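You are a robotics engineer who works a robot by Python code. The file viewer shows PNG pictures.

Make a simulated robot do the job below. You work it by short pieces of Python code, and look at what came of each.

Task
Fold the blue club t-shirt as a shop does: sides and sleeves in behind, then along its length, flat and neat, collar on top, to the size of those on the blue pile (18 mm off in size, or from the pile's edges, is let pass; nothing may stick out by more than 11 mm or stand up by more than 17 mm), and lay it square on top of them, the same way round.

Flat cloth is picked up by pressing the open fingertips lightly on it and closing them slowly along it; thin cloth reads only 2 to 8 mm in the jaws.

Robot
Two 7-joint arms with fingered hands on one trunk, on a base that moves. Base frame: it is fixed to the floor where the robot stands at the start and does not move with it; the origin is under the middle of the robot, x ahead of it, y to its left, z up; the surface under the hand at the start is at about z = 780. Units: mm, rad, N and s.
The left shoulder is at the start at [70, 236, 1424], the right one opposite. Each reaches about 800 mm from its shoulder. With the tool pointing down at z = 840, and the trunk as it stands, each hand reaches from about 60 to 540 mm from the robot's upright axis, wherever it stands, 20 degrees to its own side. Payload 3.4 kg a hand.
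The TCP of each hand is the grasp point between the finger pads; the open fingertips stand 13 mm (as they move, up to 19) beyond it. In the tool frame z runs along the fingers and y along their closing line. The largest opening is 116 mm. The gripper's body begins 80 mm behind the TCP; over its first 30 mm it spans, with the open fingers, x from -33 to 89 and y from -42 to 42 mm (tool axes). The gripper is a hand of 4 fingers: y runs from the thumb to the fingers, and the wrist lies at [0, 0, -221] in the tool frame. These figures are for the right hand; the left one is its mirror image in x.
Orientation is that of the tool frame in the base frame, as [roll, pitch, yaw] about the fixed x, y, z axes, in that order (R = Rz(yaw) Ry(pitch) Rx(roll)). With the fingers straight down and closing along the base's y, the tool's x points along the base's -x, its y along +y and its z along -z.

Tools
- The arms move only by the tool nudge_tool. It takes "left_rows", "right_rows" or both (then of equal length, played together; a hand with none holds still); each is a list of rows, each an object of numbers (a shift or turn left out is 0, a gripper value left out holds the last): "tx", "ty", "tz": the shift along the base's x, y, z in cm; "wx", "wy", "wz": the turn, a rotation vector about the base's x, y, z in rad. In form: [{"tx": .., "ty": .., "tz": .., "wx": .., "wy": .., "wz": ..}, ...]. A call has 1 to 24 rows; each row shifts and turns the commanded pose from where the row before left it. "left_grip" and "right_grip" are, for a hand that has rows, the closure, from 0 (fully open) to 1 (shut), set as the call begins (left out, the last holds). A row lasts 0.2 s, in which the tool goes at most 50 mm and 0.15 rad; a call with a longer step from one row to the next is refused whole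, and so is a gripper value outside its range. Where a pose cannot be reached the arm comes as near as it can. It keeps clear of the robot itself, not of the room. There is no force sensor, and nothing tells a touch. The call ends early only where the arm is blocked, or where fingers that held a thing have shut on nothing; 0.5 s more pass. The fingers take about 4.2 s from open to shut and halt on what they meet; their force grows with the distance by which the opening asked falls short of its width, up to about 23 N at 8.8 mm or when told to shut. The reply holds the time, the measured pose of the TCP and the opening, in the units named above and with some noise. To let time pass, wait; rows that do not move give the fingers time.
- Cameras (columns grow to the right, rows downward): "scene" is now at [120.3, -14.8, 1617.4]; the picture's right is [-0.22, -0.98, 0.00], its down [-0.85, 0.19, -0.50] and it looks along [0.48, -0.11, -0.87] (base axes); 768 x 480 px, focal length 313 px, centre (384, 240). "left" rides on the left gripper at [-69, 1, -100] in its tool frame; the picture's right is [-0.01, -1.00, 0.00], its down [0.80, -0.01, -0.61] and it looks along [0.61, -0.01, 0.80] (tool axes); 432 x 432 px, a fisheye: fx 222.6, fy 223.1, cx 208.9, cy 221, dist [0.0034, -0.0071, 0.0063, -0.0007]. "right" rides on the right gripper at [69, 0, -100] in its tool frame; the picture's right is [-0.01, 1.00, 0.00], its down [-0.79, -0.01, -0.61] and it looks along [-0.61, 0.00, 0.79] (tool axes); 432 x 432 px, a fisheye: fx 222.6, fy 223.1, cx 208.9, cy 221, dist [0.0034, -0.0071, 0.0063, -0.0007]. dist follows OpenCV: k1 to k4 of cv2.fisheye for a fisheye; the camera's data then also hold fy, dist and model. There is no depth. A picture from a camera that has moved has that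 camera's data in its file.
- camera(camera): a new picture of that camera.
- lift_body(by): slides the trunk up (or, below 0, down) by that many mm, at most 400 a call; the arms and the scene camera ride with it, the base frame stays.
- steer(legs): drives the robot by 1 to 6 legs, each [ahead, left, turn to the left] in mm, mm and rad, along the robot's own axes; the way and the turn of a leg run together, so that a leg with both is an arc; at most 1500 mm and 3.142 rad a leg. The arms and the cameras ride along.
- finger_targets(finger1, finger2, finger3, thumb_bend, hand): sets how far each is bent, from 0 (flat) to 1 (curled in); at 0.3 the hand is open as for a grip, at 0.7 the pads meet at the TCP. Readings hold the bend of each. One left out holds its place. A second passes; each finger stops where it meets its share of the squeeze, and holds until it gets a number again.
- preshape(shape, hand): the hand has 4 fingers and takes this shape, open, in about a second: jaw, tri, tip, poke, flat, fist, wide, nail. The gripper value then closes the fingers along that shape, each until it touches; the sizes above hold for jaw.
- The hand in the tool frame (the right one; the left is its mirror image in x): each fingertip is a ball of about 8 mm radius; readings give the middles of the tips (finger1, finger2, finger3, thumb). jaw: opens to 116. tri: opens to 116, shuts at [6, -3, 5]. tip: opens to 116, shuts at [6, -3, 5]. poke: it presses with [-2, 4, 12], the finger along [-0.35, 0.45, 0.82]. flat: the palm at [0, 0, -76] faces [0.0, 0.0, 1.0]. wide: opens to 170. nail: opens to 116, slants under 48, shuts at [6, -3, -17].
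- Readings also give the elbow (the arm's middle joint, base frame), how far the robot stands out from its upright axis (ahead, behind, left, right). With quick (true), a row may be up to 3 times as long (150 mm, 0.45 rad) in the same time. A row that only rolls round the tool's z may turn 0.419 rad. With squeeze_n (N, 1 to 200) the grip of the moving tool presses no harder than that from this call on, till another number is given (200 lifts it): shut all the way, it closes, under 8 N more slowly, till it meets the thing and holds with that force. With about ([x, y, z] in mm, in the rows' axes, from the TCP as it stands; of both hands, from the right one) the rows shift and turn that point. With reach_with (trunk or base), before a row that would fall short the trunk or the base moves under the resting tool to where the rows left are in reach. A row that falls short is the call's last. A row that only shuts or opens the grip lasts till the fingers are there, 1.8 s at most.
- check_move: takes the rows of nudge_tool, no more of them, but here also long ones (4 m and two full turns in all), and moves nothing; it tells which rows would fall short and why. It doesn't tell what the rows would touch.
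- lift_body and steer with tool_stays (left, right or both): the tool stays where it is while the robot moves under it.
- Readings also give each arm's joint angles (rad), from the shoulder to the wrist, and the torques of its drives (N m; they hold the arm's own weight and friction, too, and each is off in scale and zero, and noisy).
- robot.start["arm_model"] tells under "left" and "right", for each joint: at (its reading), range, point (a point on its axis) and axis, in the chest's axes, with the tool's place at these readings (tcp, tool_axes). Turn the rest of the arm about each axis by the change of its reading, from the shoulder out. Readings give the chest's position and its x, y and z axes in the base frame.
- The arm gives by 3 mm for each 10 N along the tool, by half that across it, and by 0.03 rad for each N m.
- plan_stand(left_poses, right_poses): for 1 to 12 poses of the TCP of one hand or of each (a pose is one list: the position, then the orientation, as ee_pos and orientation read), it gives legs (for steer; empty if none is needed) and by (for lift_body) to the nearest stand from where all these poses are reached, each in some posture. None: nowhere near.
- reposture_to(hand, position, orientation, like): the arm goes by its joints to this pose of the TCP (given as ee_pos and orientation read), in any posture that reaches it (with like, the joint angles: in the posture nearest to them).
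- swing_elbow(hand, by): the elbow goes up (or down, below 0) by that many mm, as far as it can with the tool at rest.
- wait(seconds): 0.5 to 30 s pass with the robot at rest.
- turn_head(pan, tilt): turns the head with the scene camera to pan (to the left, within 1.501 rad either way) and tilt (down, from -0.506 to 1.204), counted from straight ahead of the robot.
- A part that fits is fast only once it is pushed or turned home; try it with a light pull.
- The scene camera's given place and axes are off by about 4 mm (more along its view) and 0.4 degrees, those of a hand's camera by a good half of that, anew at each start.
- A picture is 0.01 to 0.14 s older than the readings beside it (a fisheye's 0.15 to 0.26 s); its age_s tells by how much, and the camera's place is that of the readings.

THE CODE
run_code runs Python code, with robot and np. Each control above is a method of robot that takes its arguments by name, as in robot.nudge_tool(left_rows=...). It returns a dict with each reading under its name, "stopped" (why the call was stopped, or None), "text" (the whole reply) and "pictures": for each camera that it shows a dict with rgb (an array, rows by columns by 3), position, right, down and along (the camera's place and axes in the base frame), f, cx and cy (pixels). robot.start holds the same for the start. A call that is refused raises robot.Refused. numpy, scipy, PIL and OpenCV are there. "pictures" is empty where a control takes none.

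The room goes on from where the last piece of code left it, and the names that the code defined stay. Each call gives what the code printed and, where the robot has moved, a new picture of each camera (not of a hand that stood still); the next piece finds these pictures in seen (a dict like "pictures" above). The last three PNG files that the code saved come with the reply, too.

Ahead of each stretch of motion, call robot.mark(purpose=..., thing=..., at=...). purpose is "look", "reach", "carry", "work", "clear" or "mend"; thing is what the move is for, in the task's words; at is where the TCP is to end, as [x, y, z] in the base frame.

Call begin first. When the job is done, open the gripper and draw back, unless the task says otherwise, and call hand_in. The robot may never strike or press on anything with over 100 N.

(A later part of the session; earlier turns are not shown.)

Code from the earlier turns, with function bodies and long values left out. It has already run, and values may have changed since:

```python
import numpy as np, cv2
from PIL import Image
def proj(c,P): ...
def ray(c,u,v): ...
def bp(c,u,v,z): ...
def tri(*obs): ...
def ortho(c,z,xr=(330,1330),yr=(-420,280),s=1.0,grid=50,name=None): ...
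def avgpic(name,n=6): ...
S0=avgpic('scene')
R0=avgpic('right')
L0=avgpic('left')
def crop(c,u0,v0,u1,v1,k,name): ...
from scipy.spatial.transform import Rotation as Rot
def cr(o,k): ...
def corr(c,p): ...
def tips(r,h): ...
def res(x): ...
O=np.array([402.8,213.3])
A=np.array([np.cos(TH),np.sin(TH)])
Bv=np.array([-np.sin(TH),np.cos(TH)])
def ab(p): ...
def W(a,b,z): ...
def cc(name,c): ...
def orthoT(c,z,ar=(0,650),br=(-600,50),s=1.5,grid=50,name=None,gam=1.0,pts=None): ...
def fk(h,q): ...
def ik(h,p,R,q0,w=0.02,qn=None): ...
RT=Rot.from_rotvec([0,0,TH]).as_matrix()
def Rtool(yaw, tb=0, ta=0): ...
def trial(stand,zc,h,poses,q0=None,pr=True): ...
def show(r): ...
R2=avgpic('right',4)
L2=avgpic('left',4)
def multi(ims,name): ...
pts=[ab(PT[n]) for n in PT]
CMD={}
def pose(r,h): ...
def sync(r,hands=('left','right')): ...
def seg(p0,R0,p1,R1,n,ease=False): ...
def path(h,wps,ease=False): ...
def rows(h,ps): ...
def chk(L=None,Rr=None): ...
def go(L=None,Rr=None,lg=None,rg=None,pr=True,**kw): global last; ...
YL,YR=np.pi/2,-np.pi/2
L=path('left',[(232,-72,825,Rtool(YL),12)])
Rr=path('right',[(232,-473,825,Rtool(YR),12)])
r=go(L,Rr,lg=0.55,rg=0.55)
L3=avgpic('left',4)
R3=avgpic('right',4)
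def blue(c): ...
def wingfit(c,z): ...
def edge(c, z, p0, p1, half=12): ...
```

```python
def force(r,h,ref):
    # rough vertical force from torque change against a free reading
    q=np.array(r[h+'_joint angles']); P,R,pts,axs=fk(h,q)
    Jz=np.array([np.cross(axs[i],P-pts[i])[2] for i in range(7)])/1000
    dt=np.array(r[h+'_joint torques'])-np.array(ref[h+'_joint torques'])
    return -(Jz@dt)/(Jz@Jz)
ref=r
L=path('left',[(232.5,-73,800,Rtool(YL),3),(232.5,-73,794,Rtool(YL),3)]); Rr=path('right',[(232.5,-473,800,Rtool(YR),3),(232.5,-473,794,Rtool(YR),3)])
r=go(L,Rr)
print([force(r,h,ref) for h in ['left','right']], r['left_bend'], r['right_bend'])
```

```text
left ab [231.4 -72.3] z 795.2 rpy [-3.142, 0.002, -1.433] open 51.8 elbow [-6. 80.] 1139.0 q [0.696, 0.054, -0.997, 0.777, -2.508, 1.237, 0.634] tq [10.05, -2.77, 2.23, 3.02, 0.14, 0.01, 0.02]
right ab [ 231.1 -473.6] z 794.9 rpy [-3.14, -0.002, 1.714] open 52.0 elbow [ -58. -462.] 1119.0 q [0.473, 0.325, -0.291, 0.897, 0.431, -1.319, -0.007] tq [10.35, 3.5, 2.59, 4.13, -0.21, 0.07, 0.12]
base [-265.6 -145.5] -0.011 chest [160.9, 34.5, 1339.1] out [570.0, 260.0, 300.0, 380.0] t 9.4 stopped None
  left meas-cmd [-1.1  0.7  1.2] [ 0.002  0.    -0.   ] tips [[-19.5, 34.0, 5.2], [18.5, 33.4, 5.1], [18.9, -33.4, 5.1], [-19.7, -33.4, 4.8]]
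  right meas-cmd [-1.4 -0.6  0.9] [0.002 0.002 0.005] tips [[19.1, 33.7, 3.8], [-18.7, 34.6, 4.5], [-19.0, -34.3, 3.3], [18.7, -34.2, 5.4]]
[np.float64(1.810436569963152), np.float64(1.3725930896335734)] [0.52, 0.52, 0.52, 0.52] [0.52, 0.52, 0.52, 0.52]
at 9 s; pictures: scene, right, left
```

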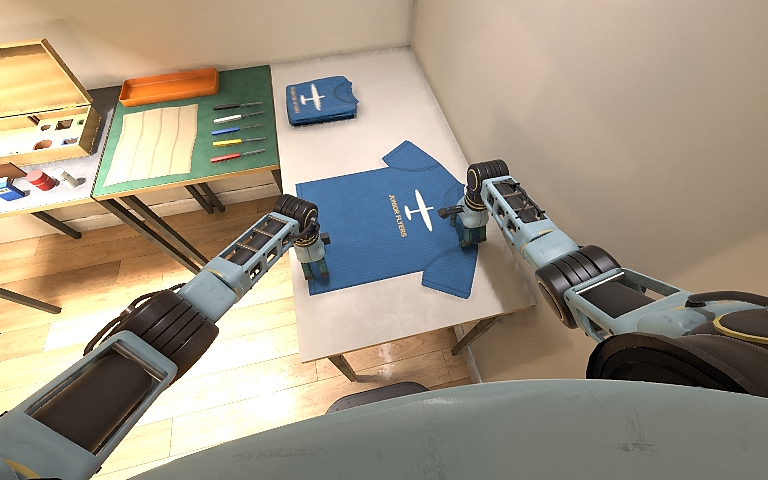

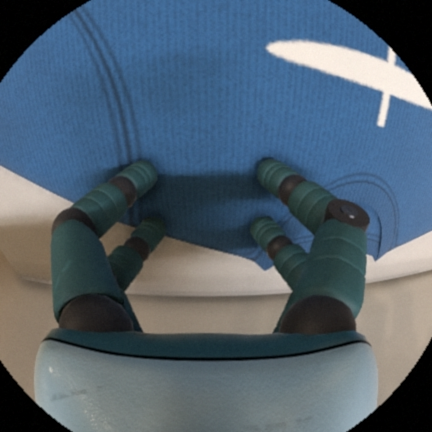

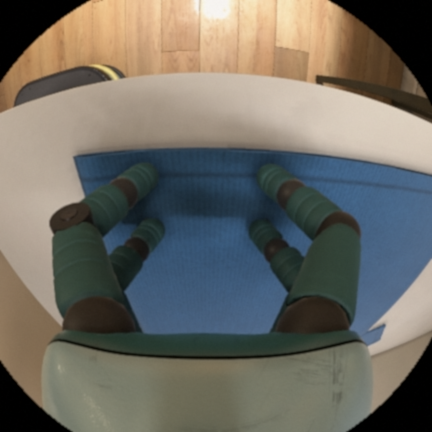

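```python
L=path('left',[(232.5,-73,792,Rtool(YL),1)]); Rr=path('right',[(232.5,-473,792,Rtool(YR),1)])
r=go(L,Rr)
print([force(r,h,ref) for h in ['left','right']])
r=go([CMD['left']]*4,[CMD['right']]*4,lg=0.78,rg=0.78)
print([force(r,h,ref) for h in ['left','right']], r['left_bend'], r['right_bend'])
```

```text
left ab [231.5 -72.1] z 794.9 rpy [-3.142, 0.0, -1.435] open 51.9 elbow [-5. 78.] 1140.0 q [0.7, 0.047, -0.995, 0.759, -2.506, 1.229, 0.627] tq [9.05, -1.63, 2.03, 2.02, -0.06, -0.01, 0.0]
right ab [ 230.9 -473.6] z 794.5 rpy [-3.14, -0.004, 1.714] open 51.9 elbow [ -57. -461.] 1119.0 q [0.478, 0.321, -0.291, 0.883, 0.431, -1.312, -0.01] tq [8.73, 3.33, 2.04, 2.59, -0.37, 0.13, 0.09]
base [-265.6 -145.5] -0.011 chest [159.3, 34.5, 1339.2] out [570.0, 260.0, 300.0, 380.0] t 10.0 stopped None
  left meas-cmd [-1.   0.9  2.9] [ 0.     0.    -0.002] tips [[-19.5, 34.0, 5.2], [18.5, 33.4, 5.1], [18.9, -33.4, 5.1], [-19.1, -34.3, 3.6]]
  right meas-cmd [-1.6 -0.6  2.5] [0.004 0.002 0.005] tips [[19.1, 33.7, 3.8], [-18.7, 34.6, 4.5], [-19.0, -34.3, 3.3], [18.7, -34.2, 5.4]]
[np.float64(4.906170285725851), np.float64(5.686898317351847)]
left ab [231.6 -71.9] z 794.2 rpy [3.142, 0.002, -1.433] open 13.9 elbow [-6. 78.] 1139.0 q [0.7, 0.049, -0.997, 0.761, -2.506, 1.229, 0.628] tq [9.79, -1.75, 1.98, 2.09, -0.1, -0.05, -0.01]
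right ab [ 231.2 -474. ] z 793.6 rpy [-3.14, -0.002, 1.714] open 15.4 elbow [ -57. -461.] 1119.0 q [0.478, 0.321, -0.291, 0.881, 0.429, -1.311, -0.01] tq [9.55, 2.99, 2.25, 3.26, -0.21, -0.02, 0.12]
base [-265.6 -145.5] -0.011 chest [160.0, 34.3, 1339.1] out [560.0, 260.0, 300.0, 380.0] t 11.8 stopped None
  left meas-cmd [-0.9  1.1  2.2] [ 0.002 -0.    -0.   ] tips [[-18.1, 11.2, 3.1], [19.5, 12.3, 3.4], [19.1, -12.4, 3.6], [-19.1, -11.9, 3.3]]
  right meas-cmd [-1.3 -1.   1.6] [0.002 0.002 0.005] tips [[20.0, 12.7, 3.6], [-19.7, 12.1, 2.4], [-18.9, -12.0, 3.5], [18.3, -12.1, 2.9]]
[np.float64(3.6047988547068894), np.float64(3.757607699731515)] [0.68, 0.68, 0.68, 0.66] [0.68, 0.68, 0.68, 0.65]
at 12 s; pictures: scene, right, left
```

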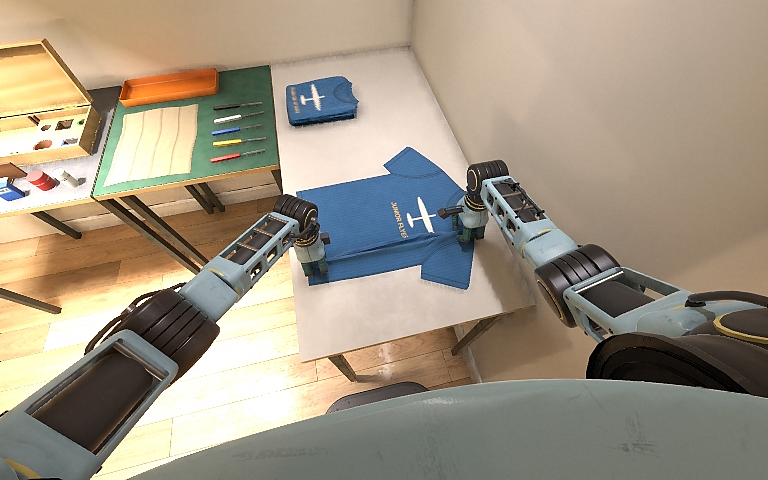

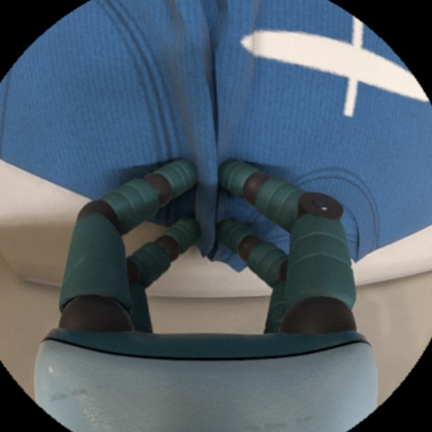

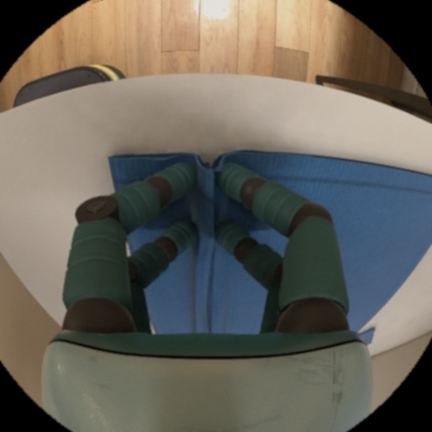

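```python
def zoom(c,u0,v0,u1,v1,k,name,gam=0.7):
    im=(255*(c['rgb'][v0:v1,u0:u1]/255.)**gam).astype(np.uint8)
    Image.fromarray(im).resize(((u1-u0)*k,(v1-v0)*k),Image.BICUBIC).save(name)
def look(n=4,cams=('scene','left','right')):
    return {k:cc(k,avgpic(k,n)) for k in cams}
V=look()
zoom(V['left'],130,120,290,340,5,'/tmp/w/1.jpg',0.6); zoom(V['right'],130,70,290,290,5,'/tmp/w/2.jpg',0.6)
multi(['/tmp/w/1.jpg','/tmp/w/2.jpg'],'a.png')
zoom(V['scene'],280,135,500,310,6,'b.png',1)
```

```text
at 21 s; pictures: a.png, b.png
```

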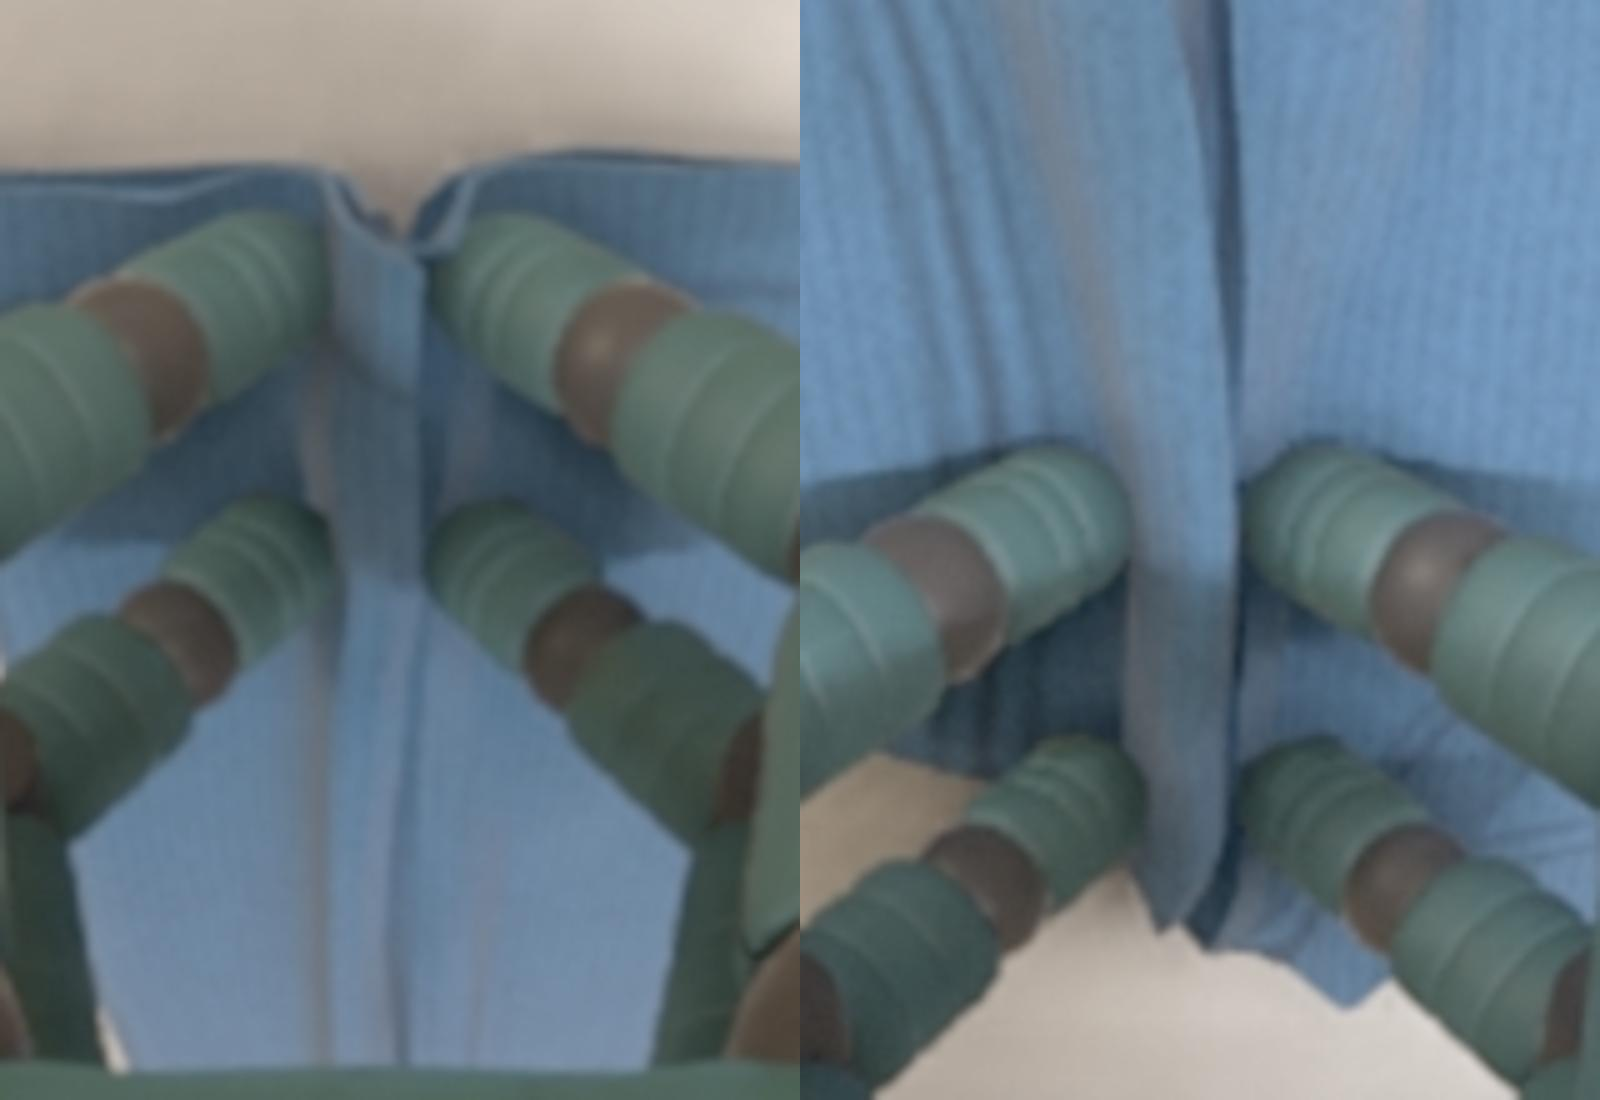

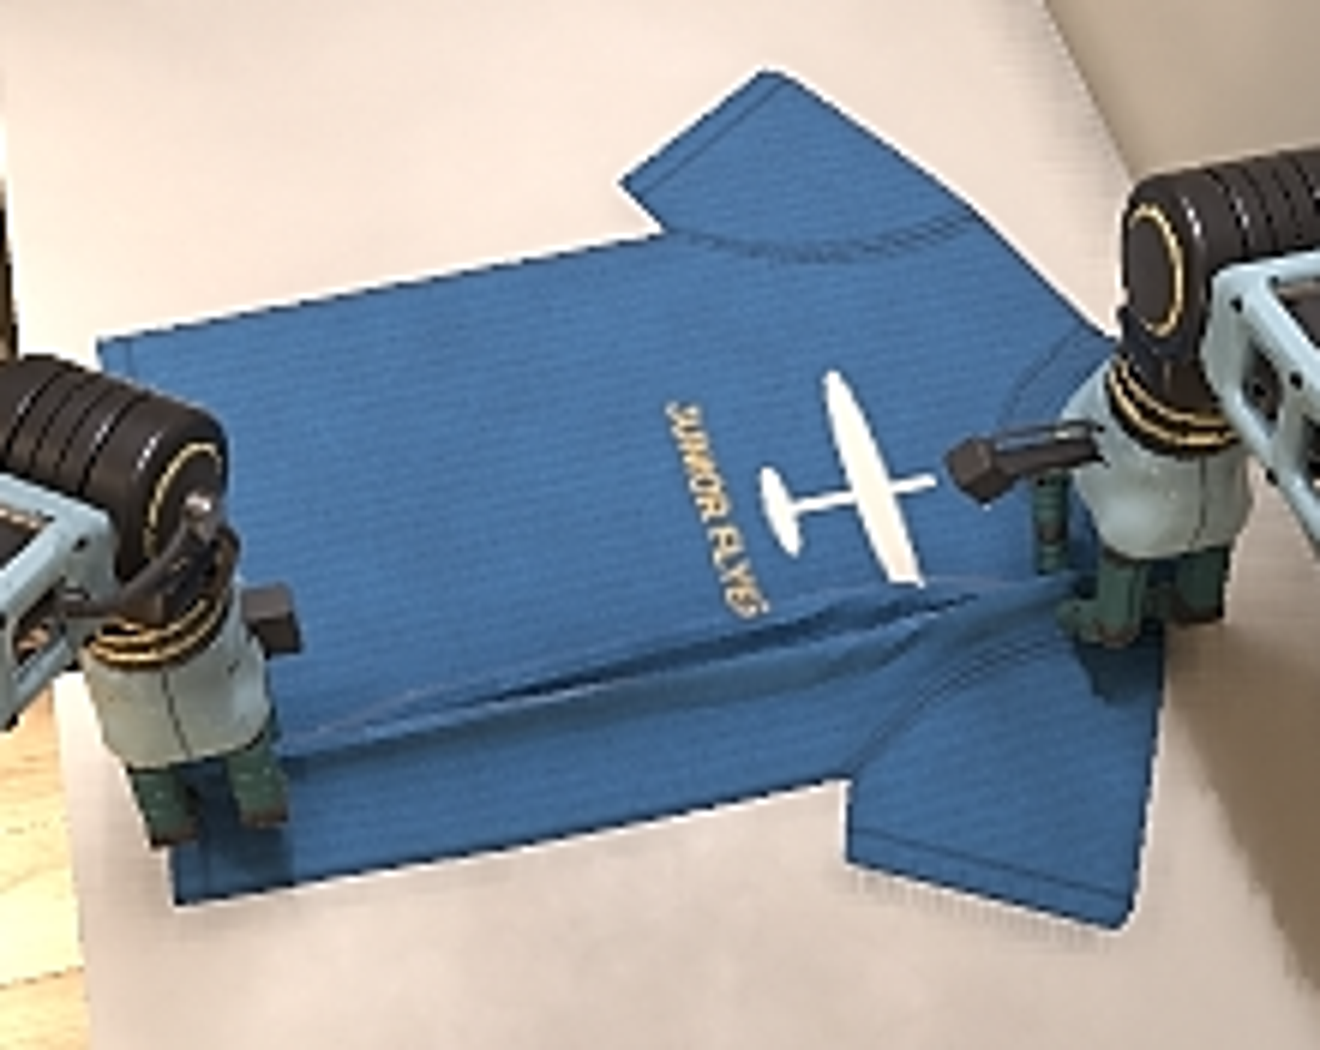

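```python
robot.mark(purpose='work',thing='blue club t-shirt: fold near side and sleeve in behind',at=W(60,-473,800).tolist())
r=go([CMD['left']]*3,[CMD['right']]*3,lg=1,rg=1)
if min(r['left_opening'],r['right_opening'])>0.8:
    L=path('left',[(234,-72,805,Rtool(YL),2),(255,-71,880,Rtool(YL),5)]); Rr=path('right',[(234,-474,805,Rtool(YR),2),(255,-475,880,Rtool(YR),5)])
    r=go(L,Rr)
V=look(2)
zoom(V['scene'],260,115,520,310,5,'b.png',1)
```

```text
left ab [231.7 -72.2] z 793.6 rpy [3.142, 0.0, -1.433] open 10.9 elbow [-6. 78.] 1139.0 q [0.7, 0.049, -0.997, 0.761, -2.506, 1.229, 0.628] tq [8.68, -1.77, 1.97, 2.83, 0.09, 0.07, 0.04]
right ab [ 231.3 -473.9] z 793.1 rpy [-3.14, -0.002, 1.714] open 12.3 elbow [ -57. -461.] 1119.0 q [0.478, 0.321, -0.291, 0.881, 0.429, -1.311, -0.01] tq [9.54, 3.43, 2.34, 3.76, -0.17, 0.1, 0.14]
base [-265.6 -145.5] -0.011 chest [160.5, 34.4, 1339.0] out [560.0, 260.0, 300.0, 380.0] t 22.2 stopped None
  left meas-cmd [-0.8  0.8  1.6] [-0. -0. -0.] tips [[-19.3, 7.6, 1.9], [19.1, 8.9, 3.6], [18.7, -8.4, 2.3], [-19.7, -7.3, 1.5]]
  right meas-cmd [-1.2 -0.9  1.1] [0.002 0.002 0.005] tips [[18.4, 7.7, 1.5], [-18.8, 8.9, 1.5], [-19.1, -8.6, 3.2], [19.4, -10.2, 3.7]]
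left ab [253.9 -69.8] z 880.0 rpy [3.142, 0.002, -1.433] open 10.8 elbow [  8. 109.] 1153.0 q [0.768, 0.157, -0.967, 1.049, -2.452, 1.475, 0.695] tq [12.18, -1.4, 3.74, 3.27, -0.11, 0.15, -0.03]
right ab [ 253.8 -475.6] z 879.8 rpy [-3.14, -0.002, 1.714] open 12.2 elbow [ -53. -477.] 1128.0 q [0.508, 0.379, -0.262, 1.129, 0.454, -1.573, 0.04] tq [11.95, 3.88, 3.3, 4.36, -0.33, -0.06, 0.13]
base [-265.6 -145.5] -0.011 chest [161.9, 34.4, 1339.0] out [580.0, 260.0, 330.0, 400.0] t 24.2 stopped None
  left meas-cmd [-1.1  1.2  0. ] [ 0.002 -0.    -0.   ] tips [[-19.3, 7.6, 1.9], [19.1, 8.9, 3.6], [18.7, -8.4, 2.3], [-19.7, -7.3, 1.5]]
  right meas-cmd [-1.2 -0.6 -0.2] [0.002 0.002 0.005] tips [[18.4, 7.7, 1.5], [-18.8, 8.9, 1.5], [-19.1, -8.6, 3.2], [19.4, -10.2, 3.7]]
at 25 s; pictures: scene, right, left, b.png
```

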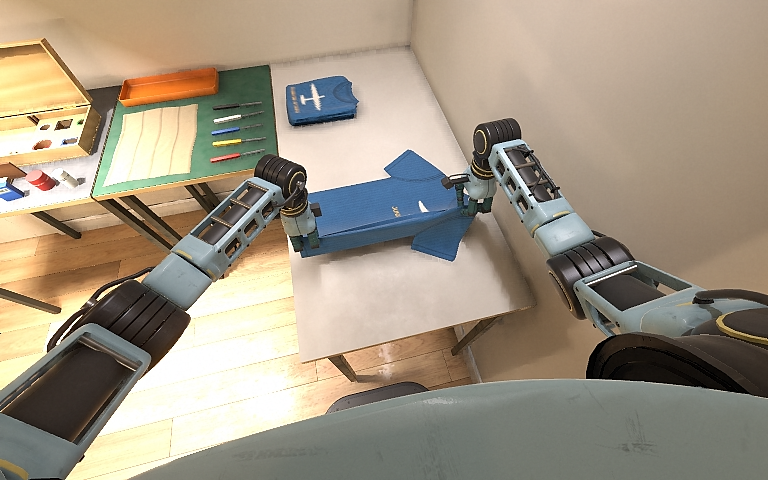

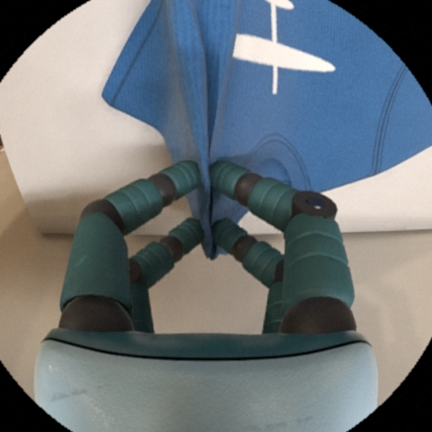

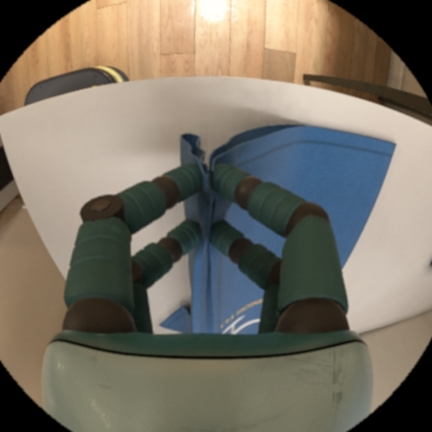

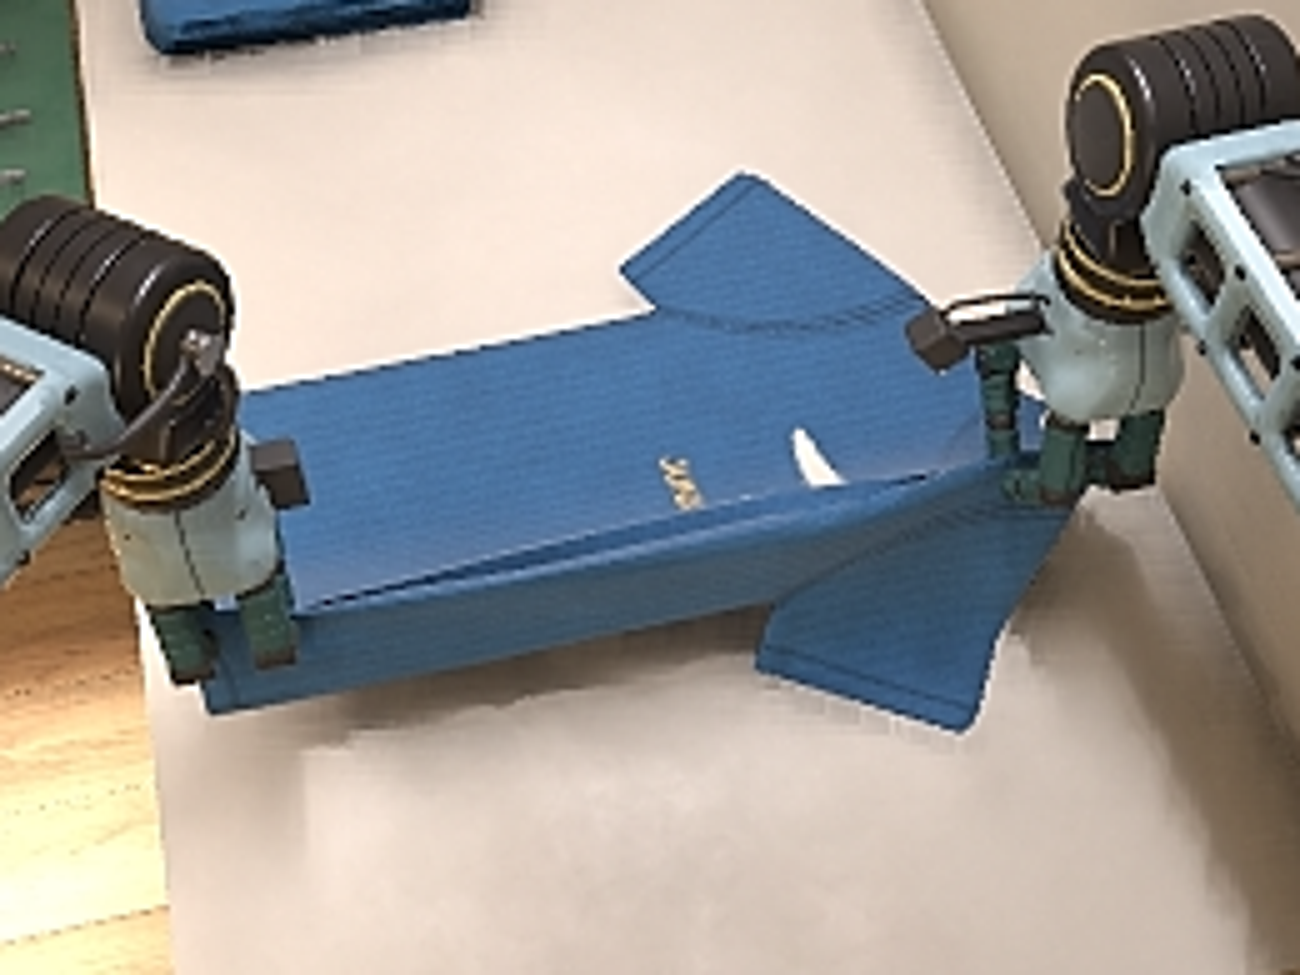

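```python
V=look(5,('left','right'))
zoom(V['left'],160,105,330,215,9,'a.png',0.5); zoom(V['right'],90,0,340,280,4,'b.png',0.7)
```

```text
at 25 s; pictures: a.png, b.png
```

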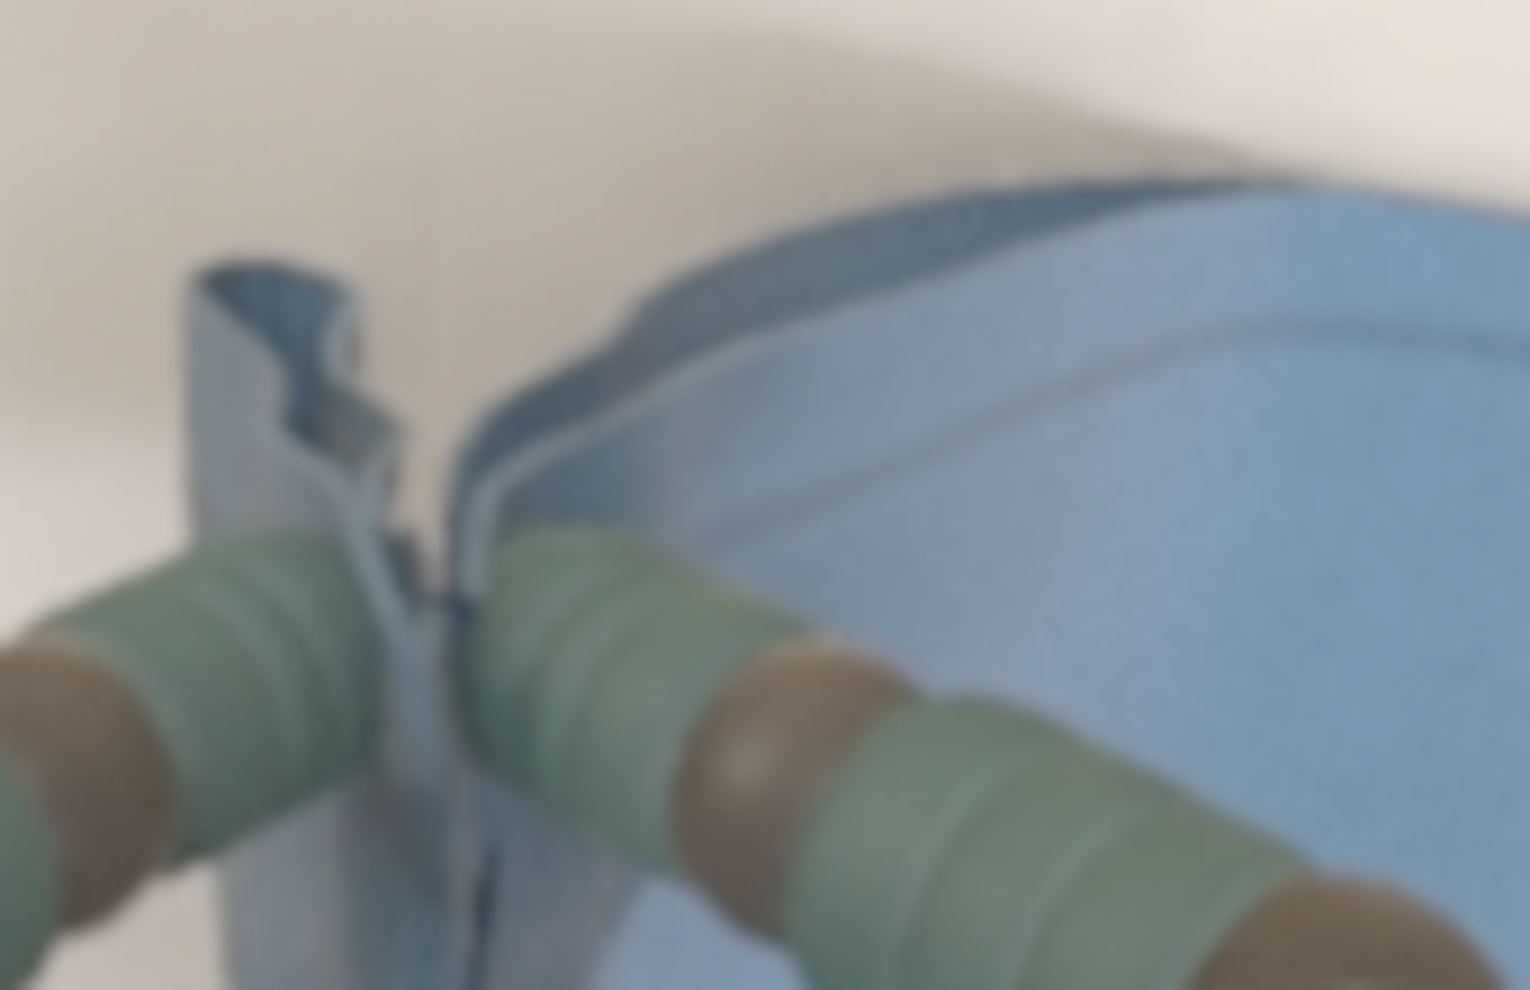

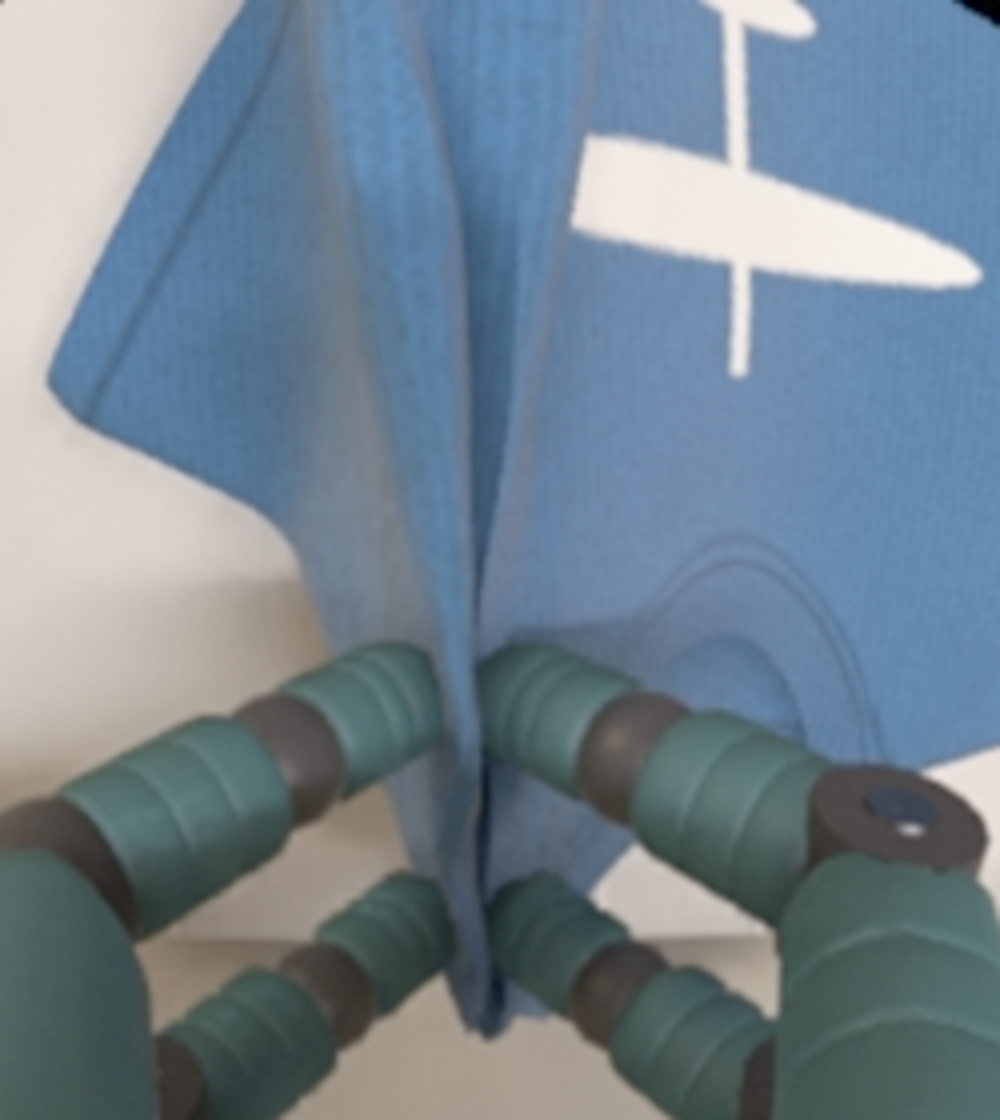

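```python
L=path('left',[(305,-71,968,Rtool(YL),7)],True); Rr=path('right',[(305,-475,968,Rtool(YR),7)],True)
r=go(L,Rr)
V=look(3)
zoom(V['scene'],260,100,540,300,5,'b.png',1)
```

```text
left ab [304.1 -70. ] z 968.1 rpy [3.14, 0.002, -1.433] open 10.8 elbow [41. 92.] 1197.0 q [0.963, 0.094, -0.888, 0.942, -2.407, 1.62, 0.621] tq [13.37, -1.04, 3.54, 3.59, -0.2, 0.02, 0.03]
right ab [ 304.  -475.5] z 968.1 rpy [-3.14, -0.002, 1.714] open 12.2 elbow [  -4. -470.] 1170.0 q [0.759, 0.354, -0.276, 1.028, 0.452, -1.726, 0.021] tq [13.55, 3.27, 3.18, 4.64, -0.32, 0.08, 0.16]
base [-265.6 -145.5] -0.011 chest [162.3, 34.3, 1339.0] out [630.0, 260.0, 320.0, 390.0] t 26.6 stopped None
  left meas-cmd [-0.9  1.   0.1] [ 0.002  0.002 -0.   ] tips [[-19.3, 7.6, 1.9], [19.1, 8.9, 3.6], [18.7, -8.4, 2.3], [-19.7, -7.3, 1.5]]
  right meas-cmd [-1.  -0.5  0.1] [0.002 0.002 0.005] tips [[18.4, 7.7, 1.5], [-18.8, 8.9, 1.5], [-19.1, -8.6, 3.2], [19.4, -10.2, 3.7]]
at 27 s; pictures: scene, right, left, b.png
```

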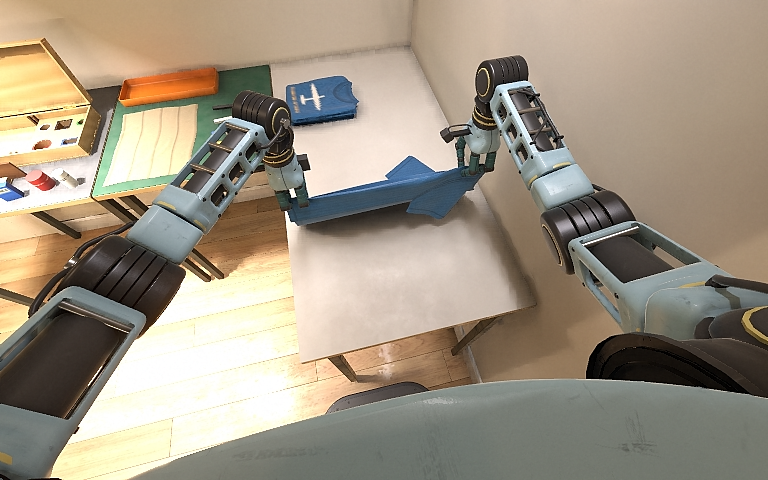

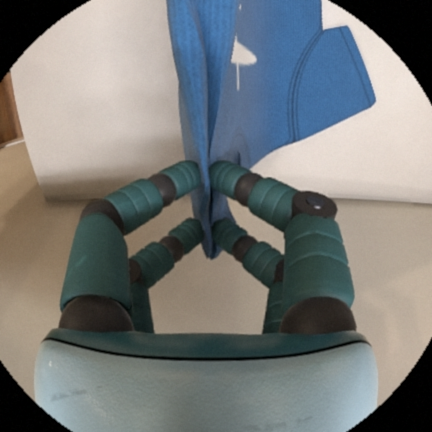

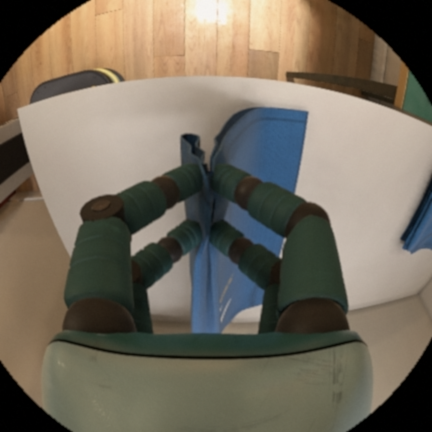

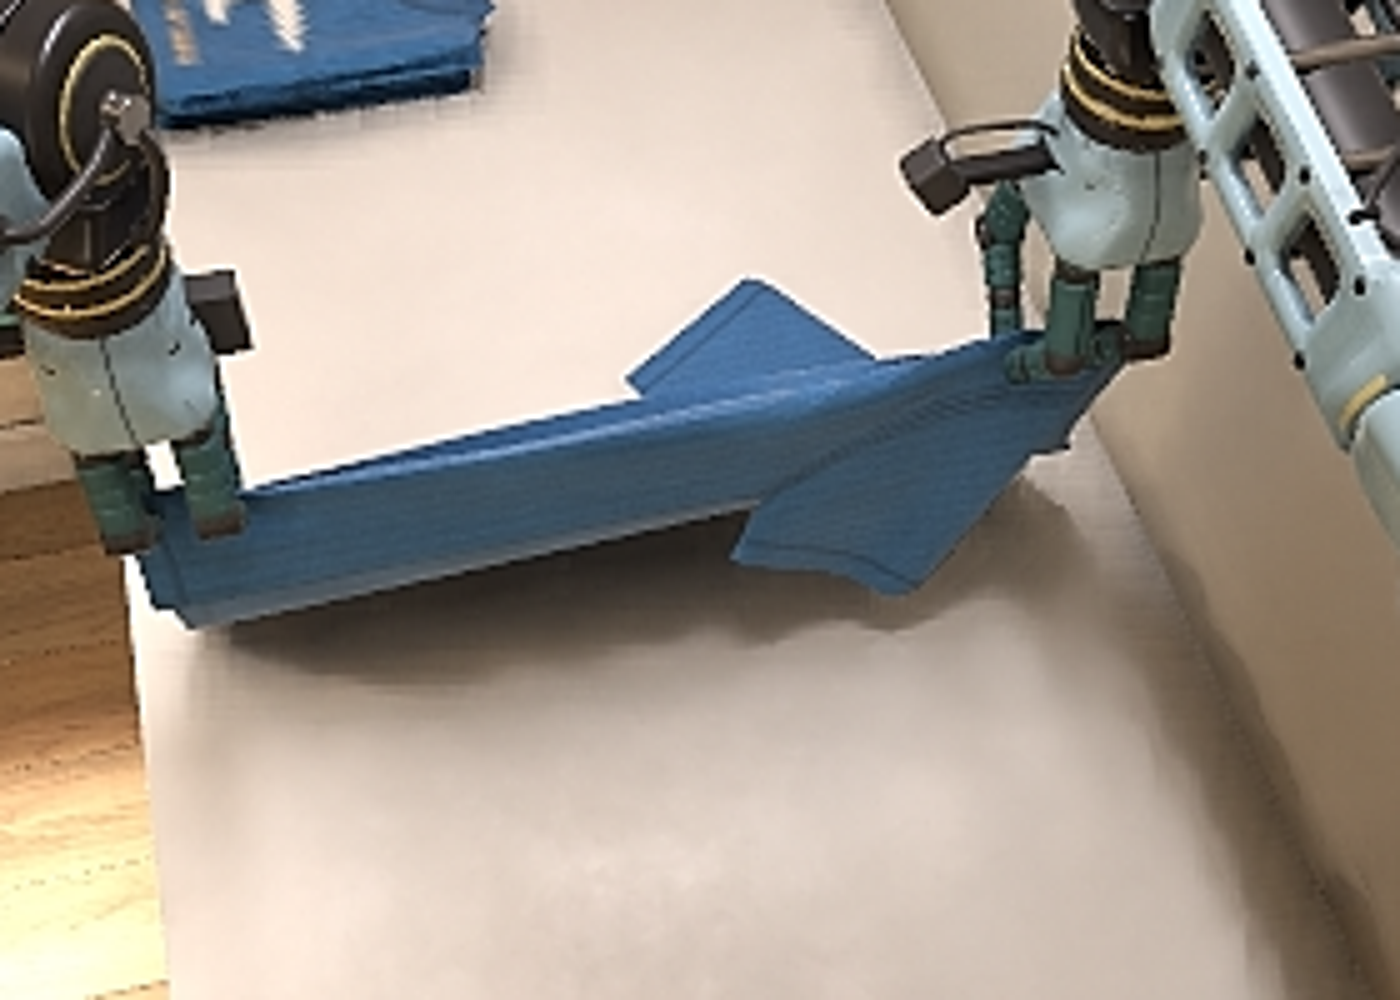

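```python
def onplane_a(c,u,v,a):
    d=ray(c,u,v); p=c['position']; t=(a-ab(p)[0])/(d[:2]@A); P=p+t*d; return np.r_[ab(P),P[2]].round(1)
print([onplane_a(V['scene'],439,219.4,a) for a in (285,300,315)], [onplane_a(V['scene'],260+190/5,100+628/5,a) for a in (290,300)])
def both(wps,bl=-71,br=-475,ease=False):
    return (path('left',[(a,bl,z,Rtool(YL,t),n) for a,z,t,n in wps],ease),path('right',[(a,br,z,Rtool(YR,t),n) for a,z,t,n in wps],ease))
L,Rr=both([(290,952,-0.03,2),(170,872,-0.27,9)])
chk(L,Rr)
r=go(L,Rr)
V=look(2)
zoom(V['scene'],260,130,540,330,5,'b.png',1)
```

```text
[array([ 285. , -420.8,  793.8]), array([ 300. , -429.9,  768.2]), array([ 315. , -439. ,  742.5])] [array([290. , -50.2, 890.8]), array([300. , -47.6, 876.1])]
every row is in reach
left fingertips at the last pose, as now bent (base frame): [[570.0, 186.0, 868.0], [575.0, 148.0, 867.0], [591.0, 150.0, 872.0], [585.0, 188.0, 872.0]]
right fingertips at the last pose, as now bent (base frame): [[641.0, -214.0, 873.0], [647.0, -251.0, 873.0], [630.0, -254.0, 867.0], [624.0, -216.0, 867.0]]
left ab [168.7 -69.6] z 872.6 rpy [-2.869, 0.004, -1.429] open 10.7 elbow [-48. 189.] 1127.0 q [0.559, 0.468, -1.19, 1.698, -2.702, 1.391, 1.126] tq [8.89, -0.01, 4.41, 3.5, -0.27, 0.11, -0.03]
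right ab [ 169.  -474.7] z 872.2 rpy [2.878, 0.0, 1.709] open 12.2 elbow [-193. -508.] 1095.0 q [-0.08, 0.492, -0.084, 1.772, 0.44, -1.365, 0.155] tq [5.66, 5.5, 4.16, 4.97, -0.31, 0.19, 0.17]
base [-265.6 -145.5] -0.011 chest [160.5, 34.4, 1338.7] out [480.0, 260.0, 400.0, 430.0] t 29.6 stopped None
  left meas-cmd [-1.3  1.4  0.6] [ 0.004 -0.003  0.004] tips [[-19.3, 7.6, 1.9], [19.1, 8.9, 3.6], [18.5, -8.7, 2.6], [-19.0, -8.8, 2.2]]
  right meas-cmd [-1.   0.3  0.2] [-0.     0.006  0.   ] tips [[18.4, 7.7, 1.5], [-18.9, 9.3, 3.3], [-19.4, -7.8, 2.2], [18.3, -9.9, 1.7]]
at 30 s; pictures: scene, right, left, b.png
```

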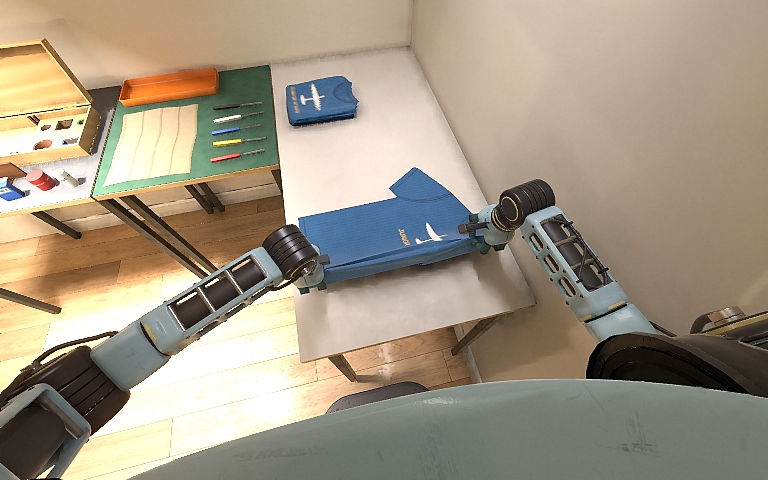

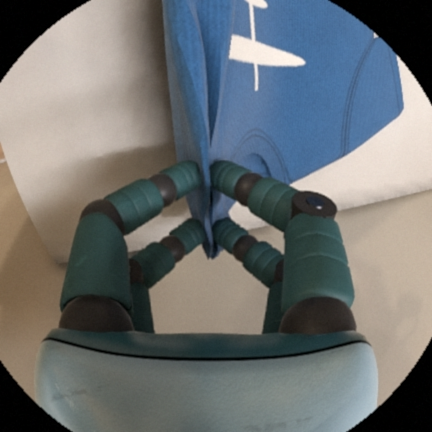

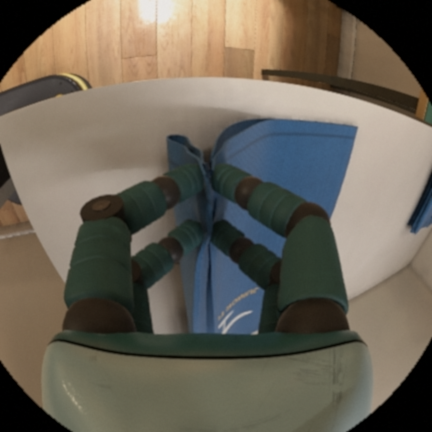

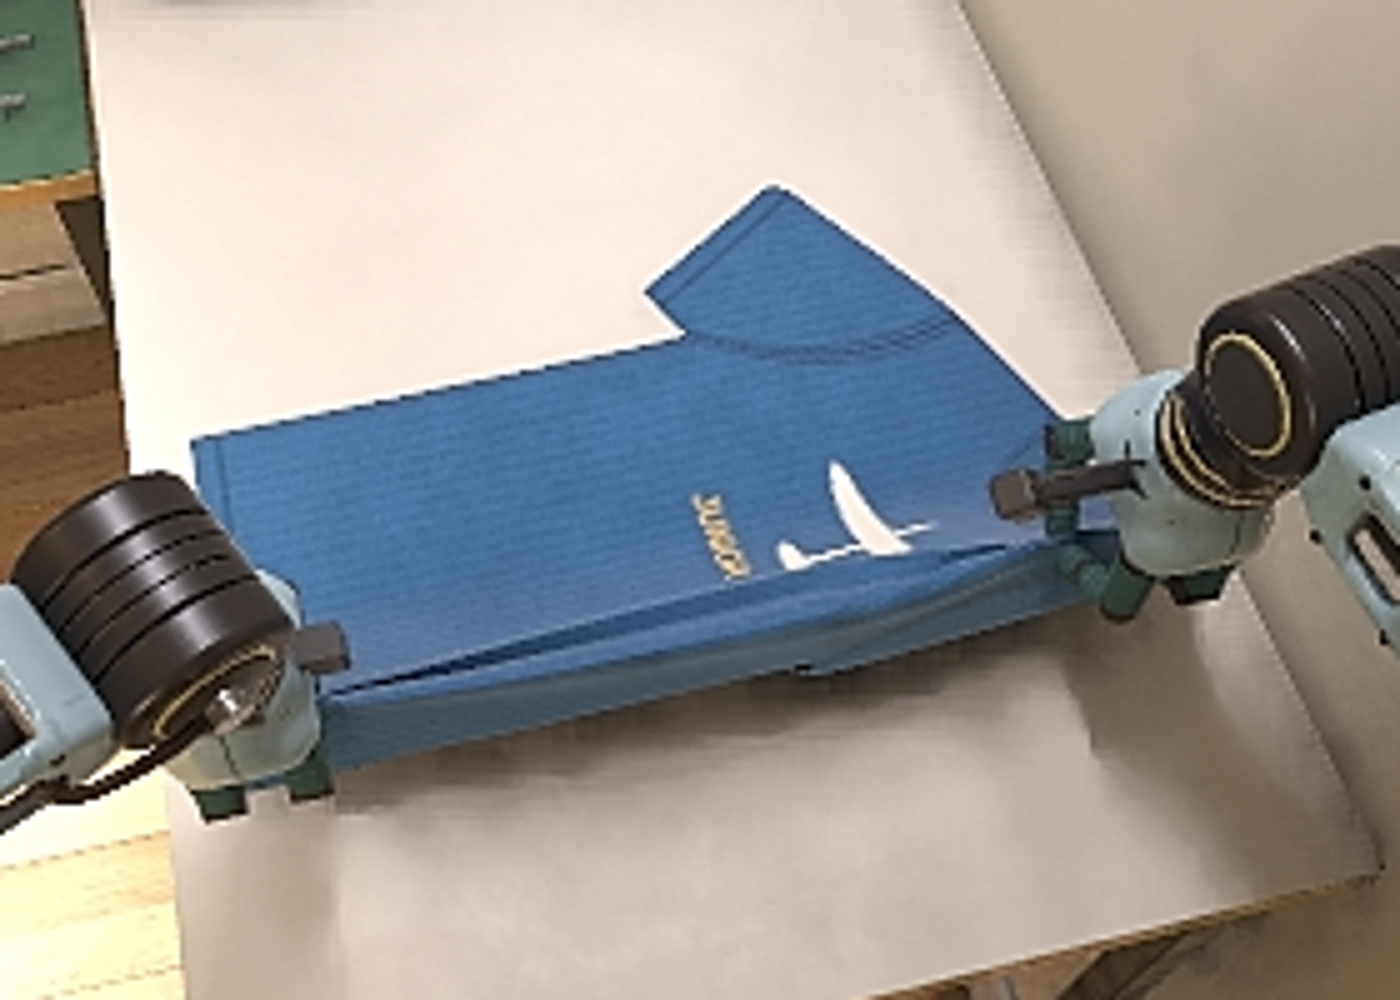

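```python
def chestT(r): return np.array(r['chest position']),np.array(r['chest axes']).T
def predict(r,h,ps,q=None,every=1):
    c,Rc=chestT(r); q=np.array(r[h+'_joint angles']) if q is None else q
    for i,(p,R) in enumerate(ps):
        q,e,er=ik(h,Rc.T@(p-c),Rc.T@R,q,w=0.003); el=Rc@fk(h,q)[2][3]+c
        if i%every==every-1 or i==len(ps)-1: print(h,ab(p).round(),round(p[2]),'err %.0f'%e,q.round(2),'elbow',ab(el).round(),round(el[2]))
    return q
prev=seg(W(305,-475,968),Rtool(YR),W(170,-475,872),Rtool(YR,-.27),10)
predict(r,'right',prev,np.array([0.759, 0.354, -0.276, 1.028, 0.452, -1.726, 0.021]),5)
L,Rr=both([(82,806,-0.45,8),(66,799,-0.47,3)])
predict(r,'right',Rr,every=3); predict(r,'left',L,every=3)
```

```text
right [ 238. -475.] 920 err 0 [ 0.33  0.44 -0.18  1.48  0.47 -1.61  0.11] elbow [ -95. -495.] 1112
right [ 170. -475.] 872 err 0 [-0.07  0.48 -0.08  1.75  0.43 -1.36  0.15] elbow [-192. -505.] 1094
right [ 137. -475.] 847 err 0 [-0.25  0.48 -0.05  1.82  0.4  -1.19  0.16] elbow [-237. -506.] 1096
right [ 104. -475.] 822 err 0 [-0.42  0.46 -0.02  1.85  0.36 -1.    0.15] elbow [-277. -501.] 1103
right [  77. -475.] 804 err 0 [-0.53  0.44 -0.    1.85  0.32 -0.84  0.14] elbow [-305. -496.] 1111
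right [  66. -475.] 799 err 0 [-0.58  0.43  0.    1.85  0.31 -0.79  0.14] elbow [-315. -494.] 1115
left [137. -71.] 847 err 0 [ 0.49  0.5  -1.28  1.74 -2.84  1.31  1.24] elbow [-67. 197.] 1120
left [104. -71.] 822 err 0 [ 0.81  0.52 -1.81  1.77 -2.84  1.2   1.68] elbow [-17. 201.] 1160
left [ 77. -71.] 804 err 0 [ 1.05  0.35 -2.24  1.76 -2.84  1.15  2.1 ] elbow [ 27. 162.] 1193
left [ 66. -71.] 799 err 0 [ 1.1   0.28 -2.34  1.76 -2.84  1.15  2.22] elbow [ 36. 145.] 1200
at 30 s; pictures: none, as the robot has not moved
```

```python
L=path('left',[(82,-71,806,Rtool(YL,-0.33),8),(66,-71,799,Rtool(YL,-0.33),3)]); Rr=path('right',[(82,-475,806,Rtool(YR,-0.42),8),(66,-475,799,Rtool(YR,-0.45),3)])
predict(r,'left',L,every=3)
t=chk(L,Rr)
if 'every row is in reach' in t:
    r=go(L,Rr)
    V=look(3)
    zoom(V['scene'],260,160,560,370,5,'b.png',1)
```

```text
left [137. -71.] 847 err 0 [ 0.49  0.49 -1.24  1.72 -2.79  1.34  1.19] elbow [-67. 193.] 1118
left [104. -71.] 822 err 0 [ 0.53  0.53 -1.44  1.74 -2.84  1.26  1.37] elbow [-63. 203.] 1125
left [ 77. -71.] 804 err 0 [ 0.68  0.53 -1.72  1.75 -2.84  1.2   1.61] elbow [-38. 202.] 1142
left [ 66. -71.] 799 err 0 [ 0.73  0.52 -1.8   1.75 -2.84  1.19  1.68] elbow [-31. 200.] 1147
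every row is in reach
left fingertips at the last pose, as now bent (base frame): [[467.0, 172.0, 795.0], [472.0, 134.0, 794.0], [489.0, 136.0, 799.0], [483.0, 174.0, 800.0]]
right fingertips at the last pose, as now bent (base frame): [[538.0, -228.0, 802.0], [544.0, -265.0, 801.0], [529.0, -268.0, 795.0], [522.0, -230.0, 794.0]]
left ab [ 64.6 -68.7] z 800.1 rpy [-2.81, 0.0, -1.43] open 10.7 elbow [-36. 204.] 1144.0 q [0.702, 0.531, -1.78, 1.772, -2.864, 1.201, 1.669] tq [7.08, -0.21, 3.52, 2.84, -0.2, 0.13, -0.02]
right ab [  64.4 -474.4] z 800.1 rpy [2.691, 0.003, 1.712] open 12.2 elbow [-314. -495.] 1116.0 q [-0.579, 0.44, 0.002, 1.871, 0.311, -0.822, 0.148] tq [1.27, 3.8, 3.26, 4.21, -0.35, 0.35, 0.15]
base [-265.6 -145.5] -0.011 chest [159.0, 34.2, 1338.6] out [370.0, 260.0, 420.0, 420.0] t 32.7 stopped None
  left meas-cmd [-1.4  2.3  1.1] [ 0.    -0.002  0.003] tips [[-19.3, 7.6, 1.9], [19.1, 8.9, 3.6], [18.5, -8.7, 2.6], [-19.0, -8.8, 2.2]]
  right meas-cmd [-1.6  0.6  1.1] [-0.003 -0.001  0.003] tips [[18.4, 7.7, 1.5], [-19.3, 10.3, 3.0], [-19.4, -7.8, 2.2], [19.3, -8.7, 2.7]]
at 34 s; pictures: scene, right, left, b.png
```

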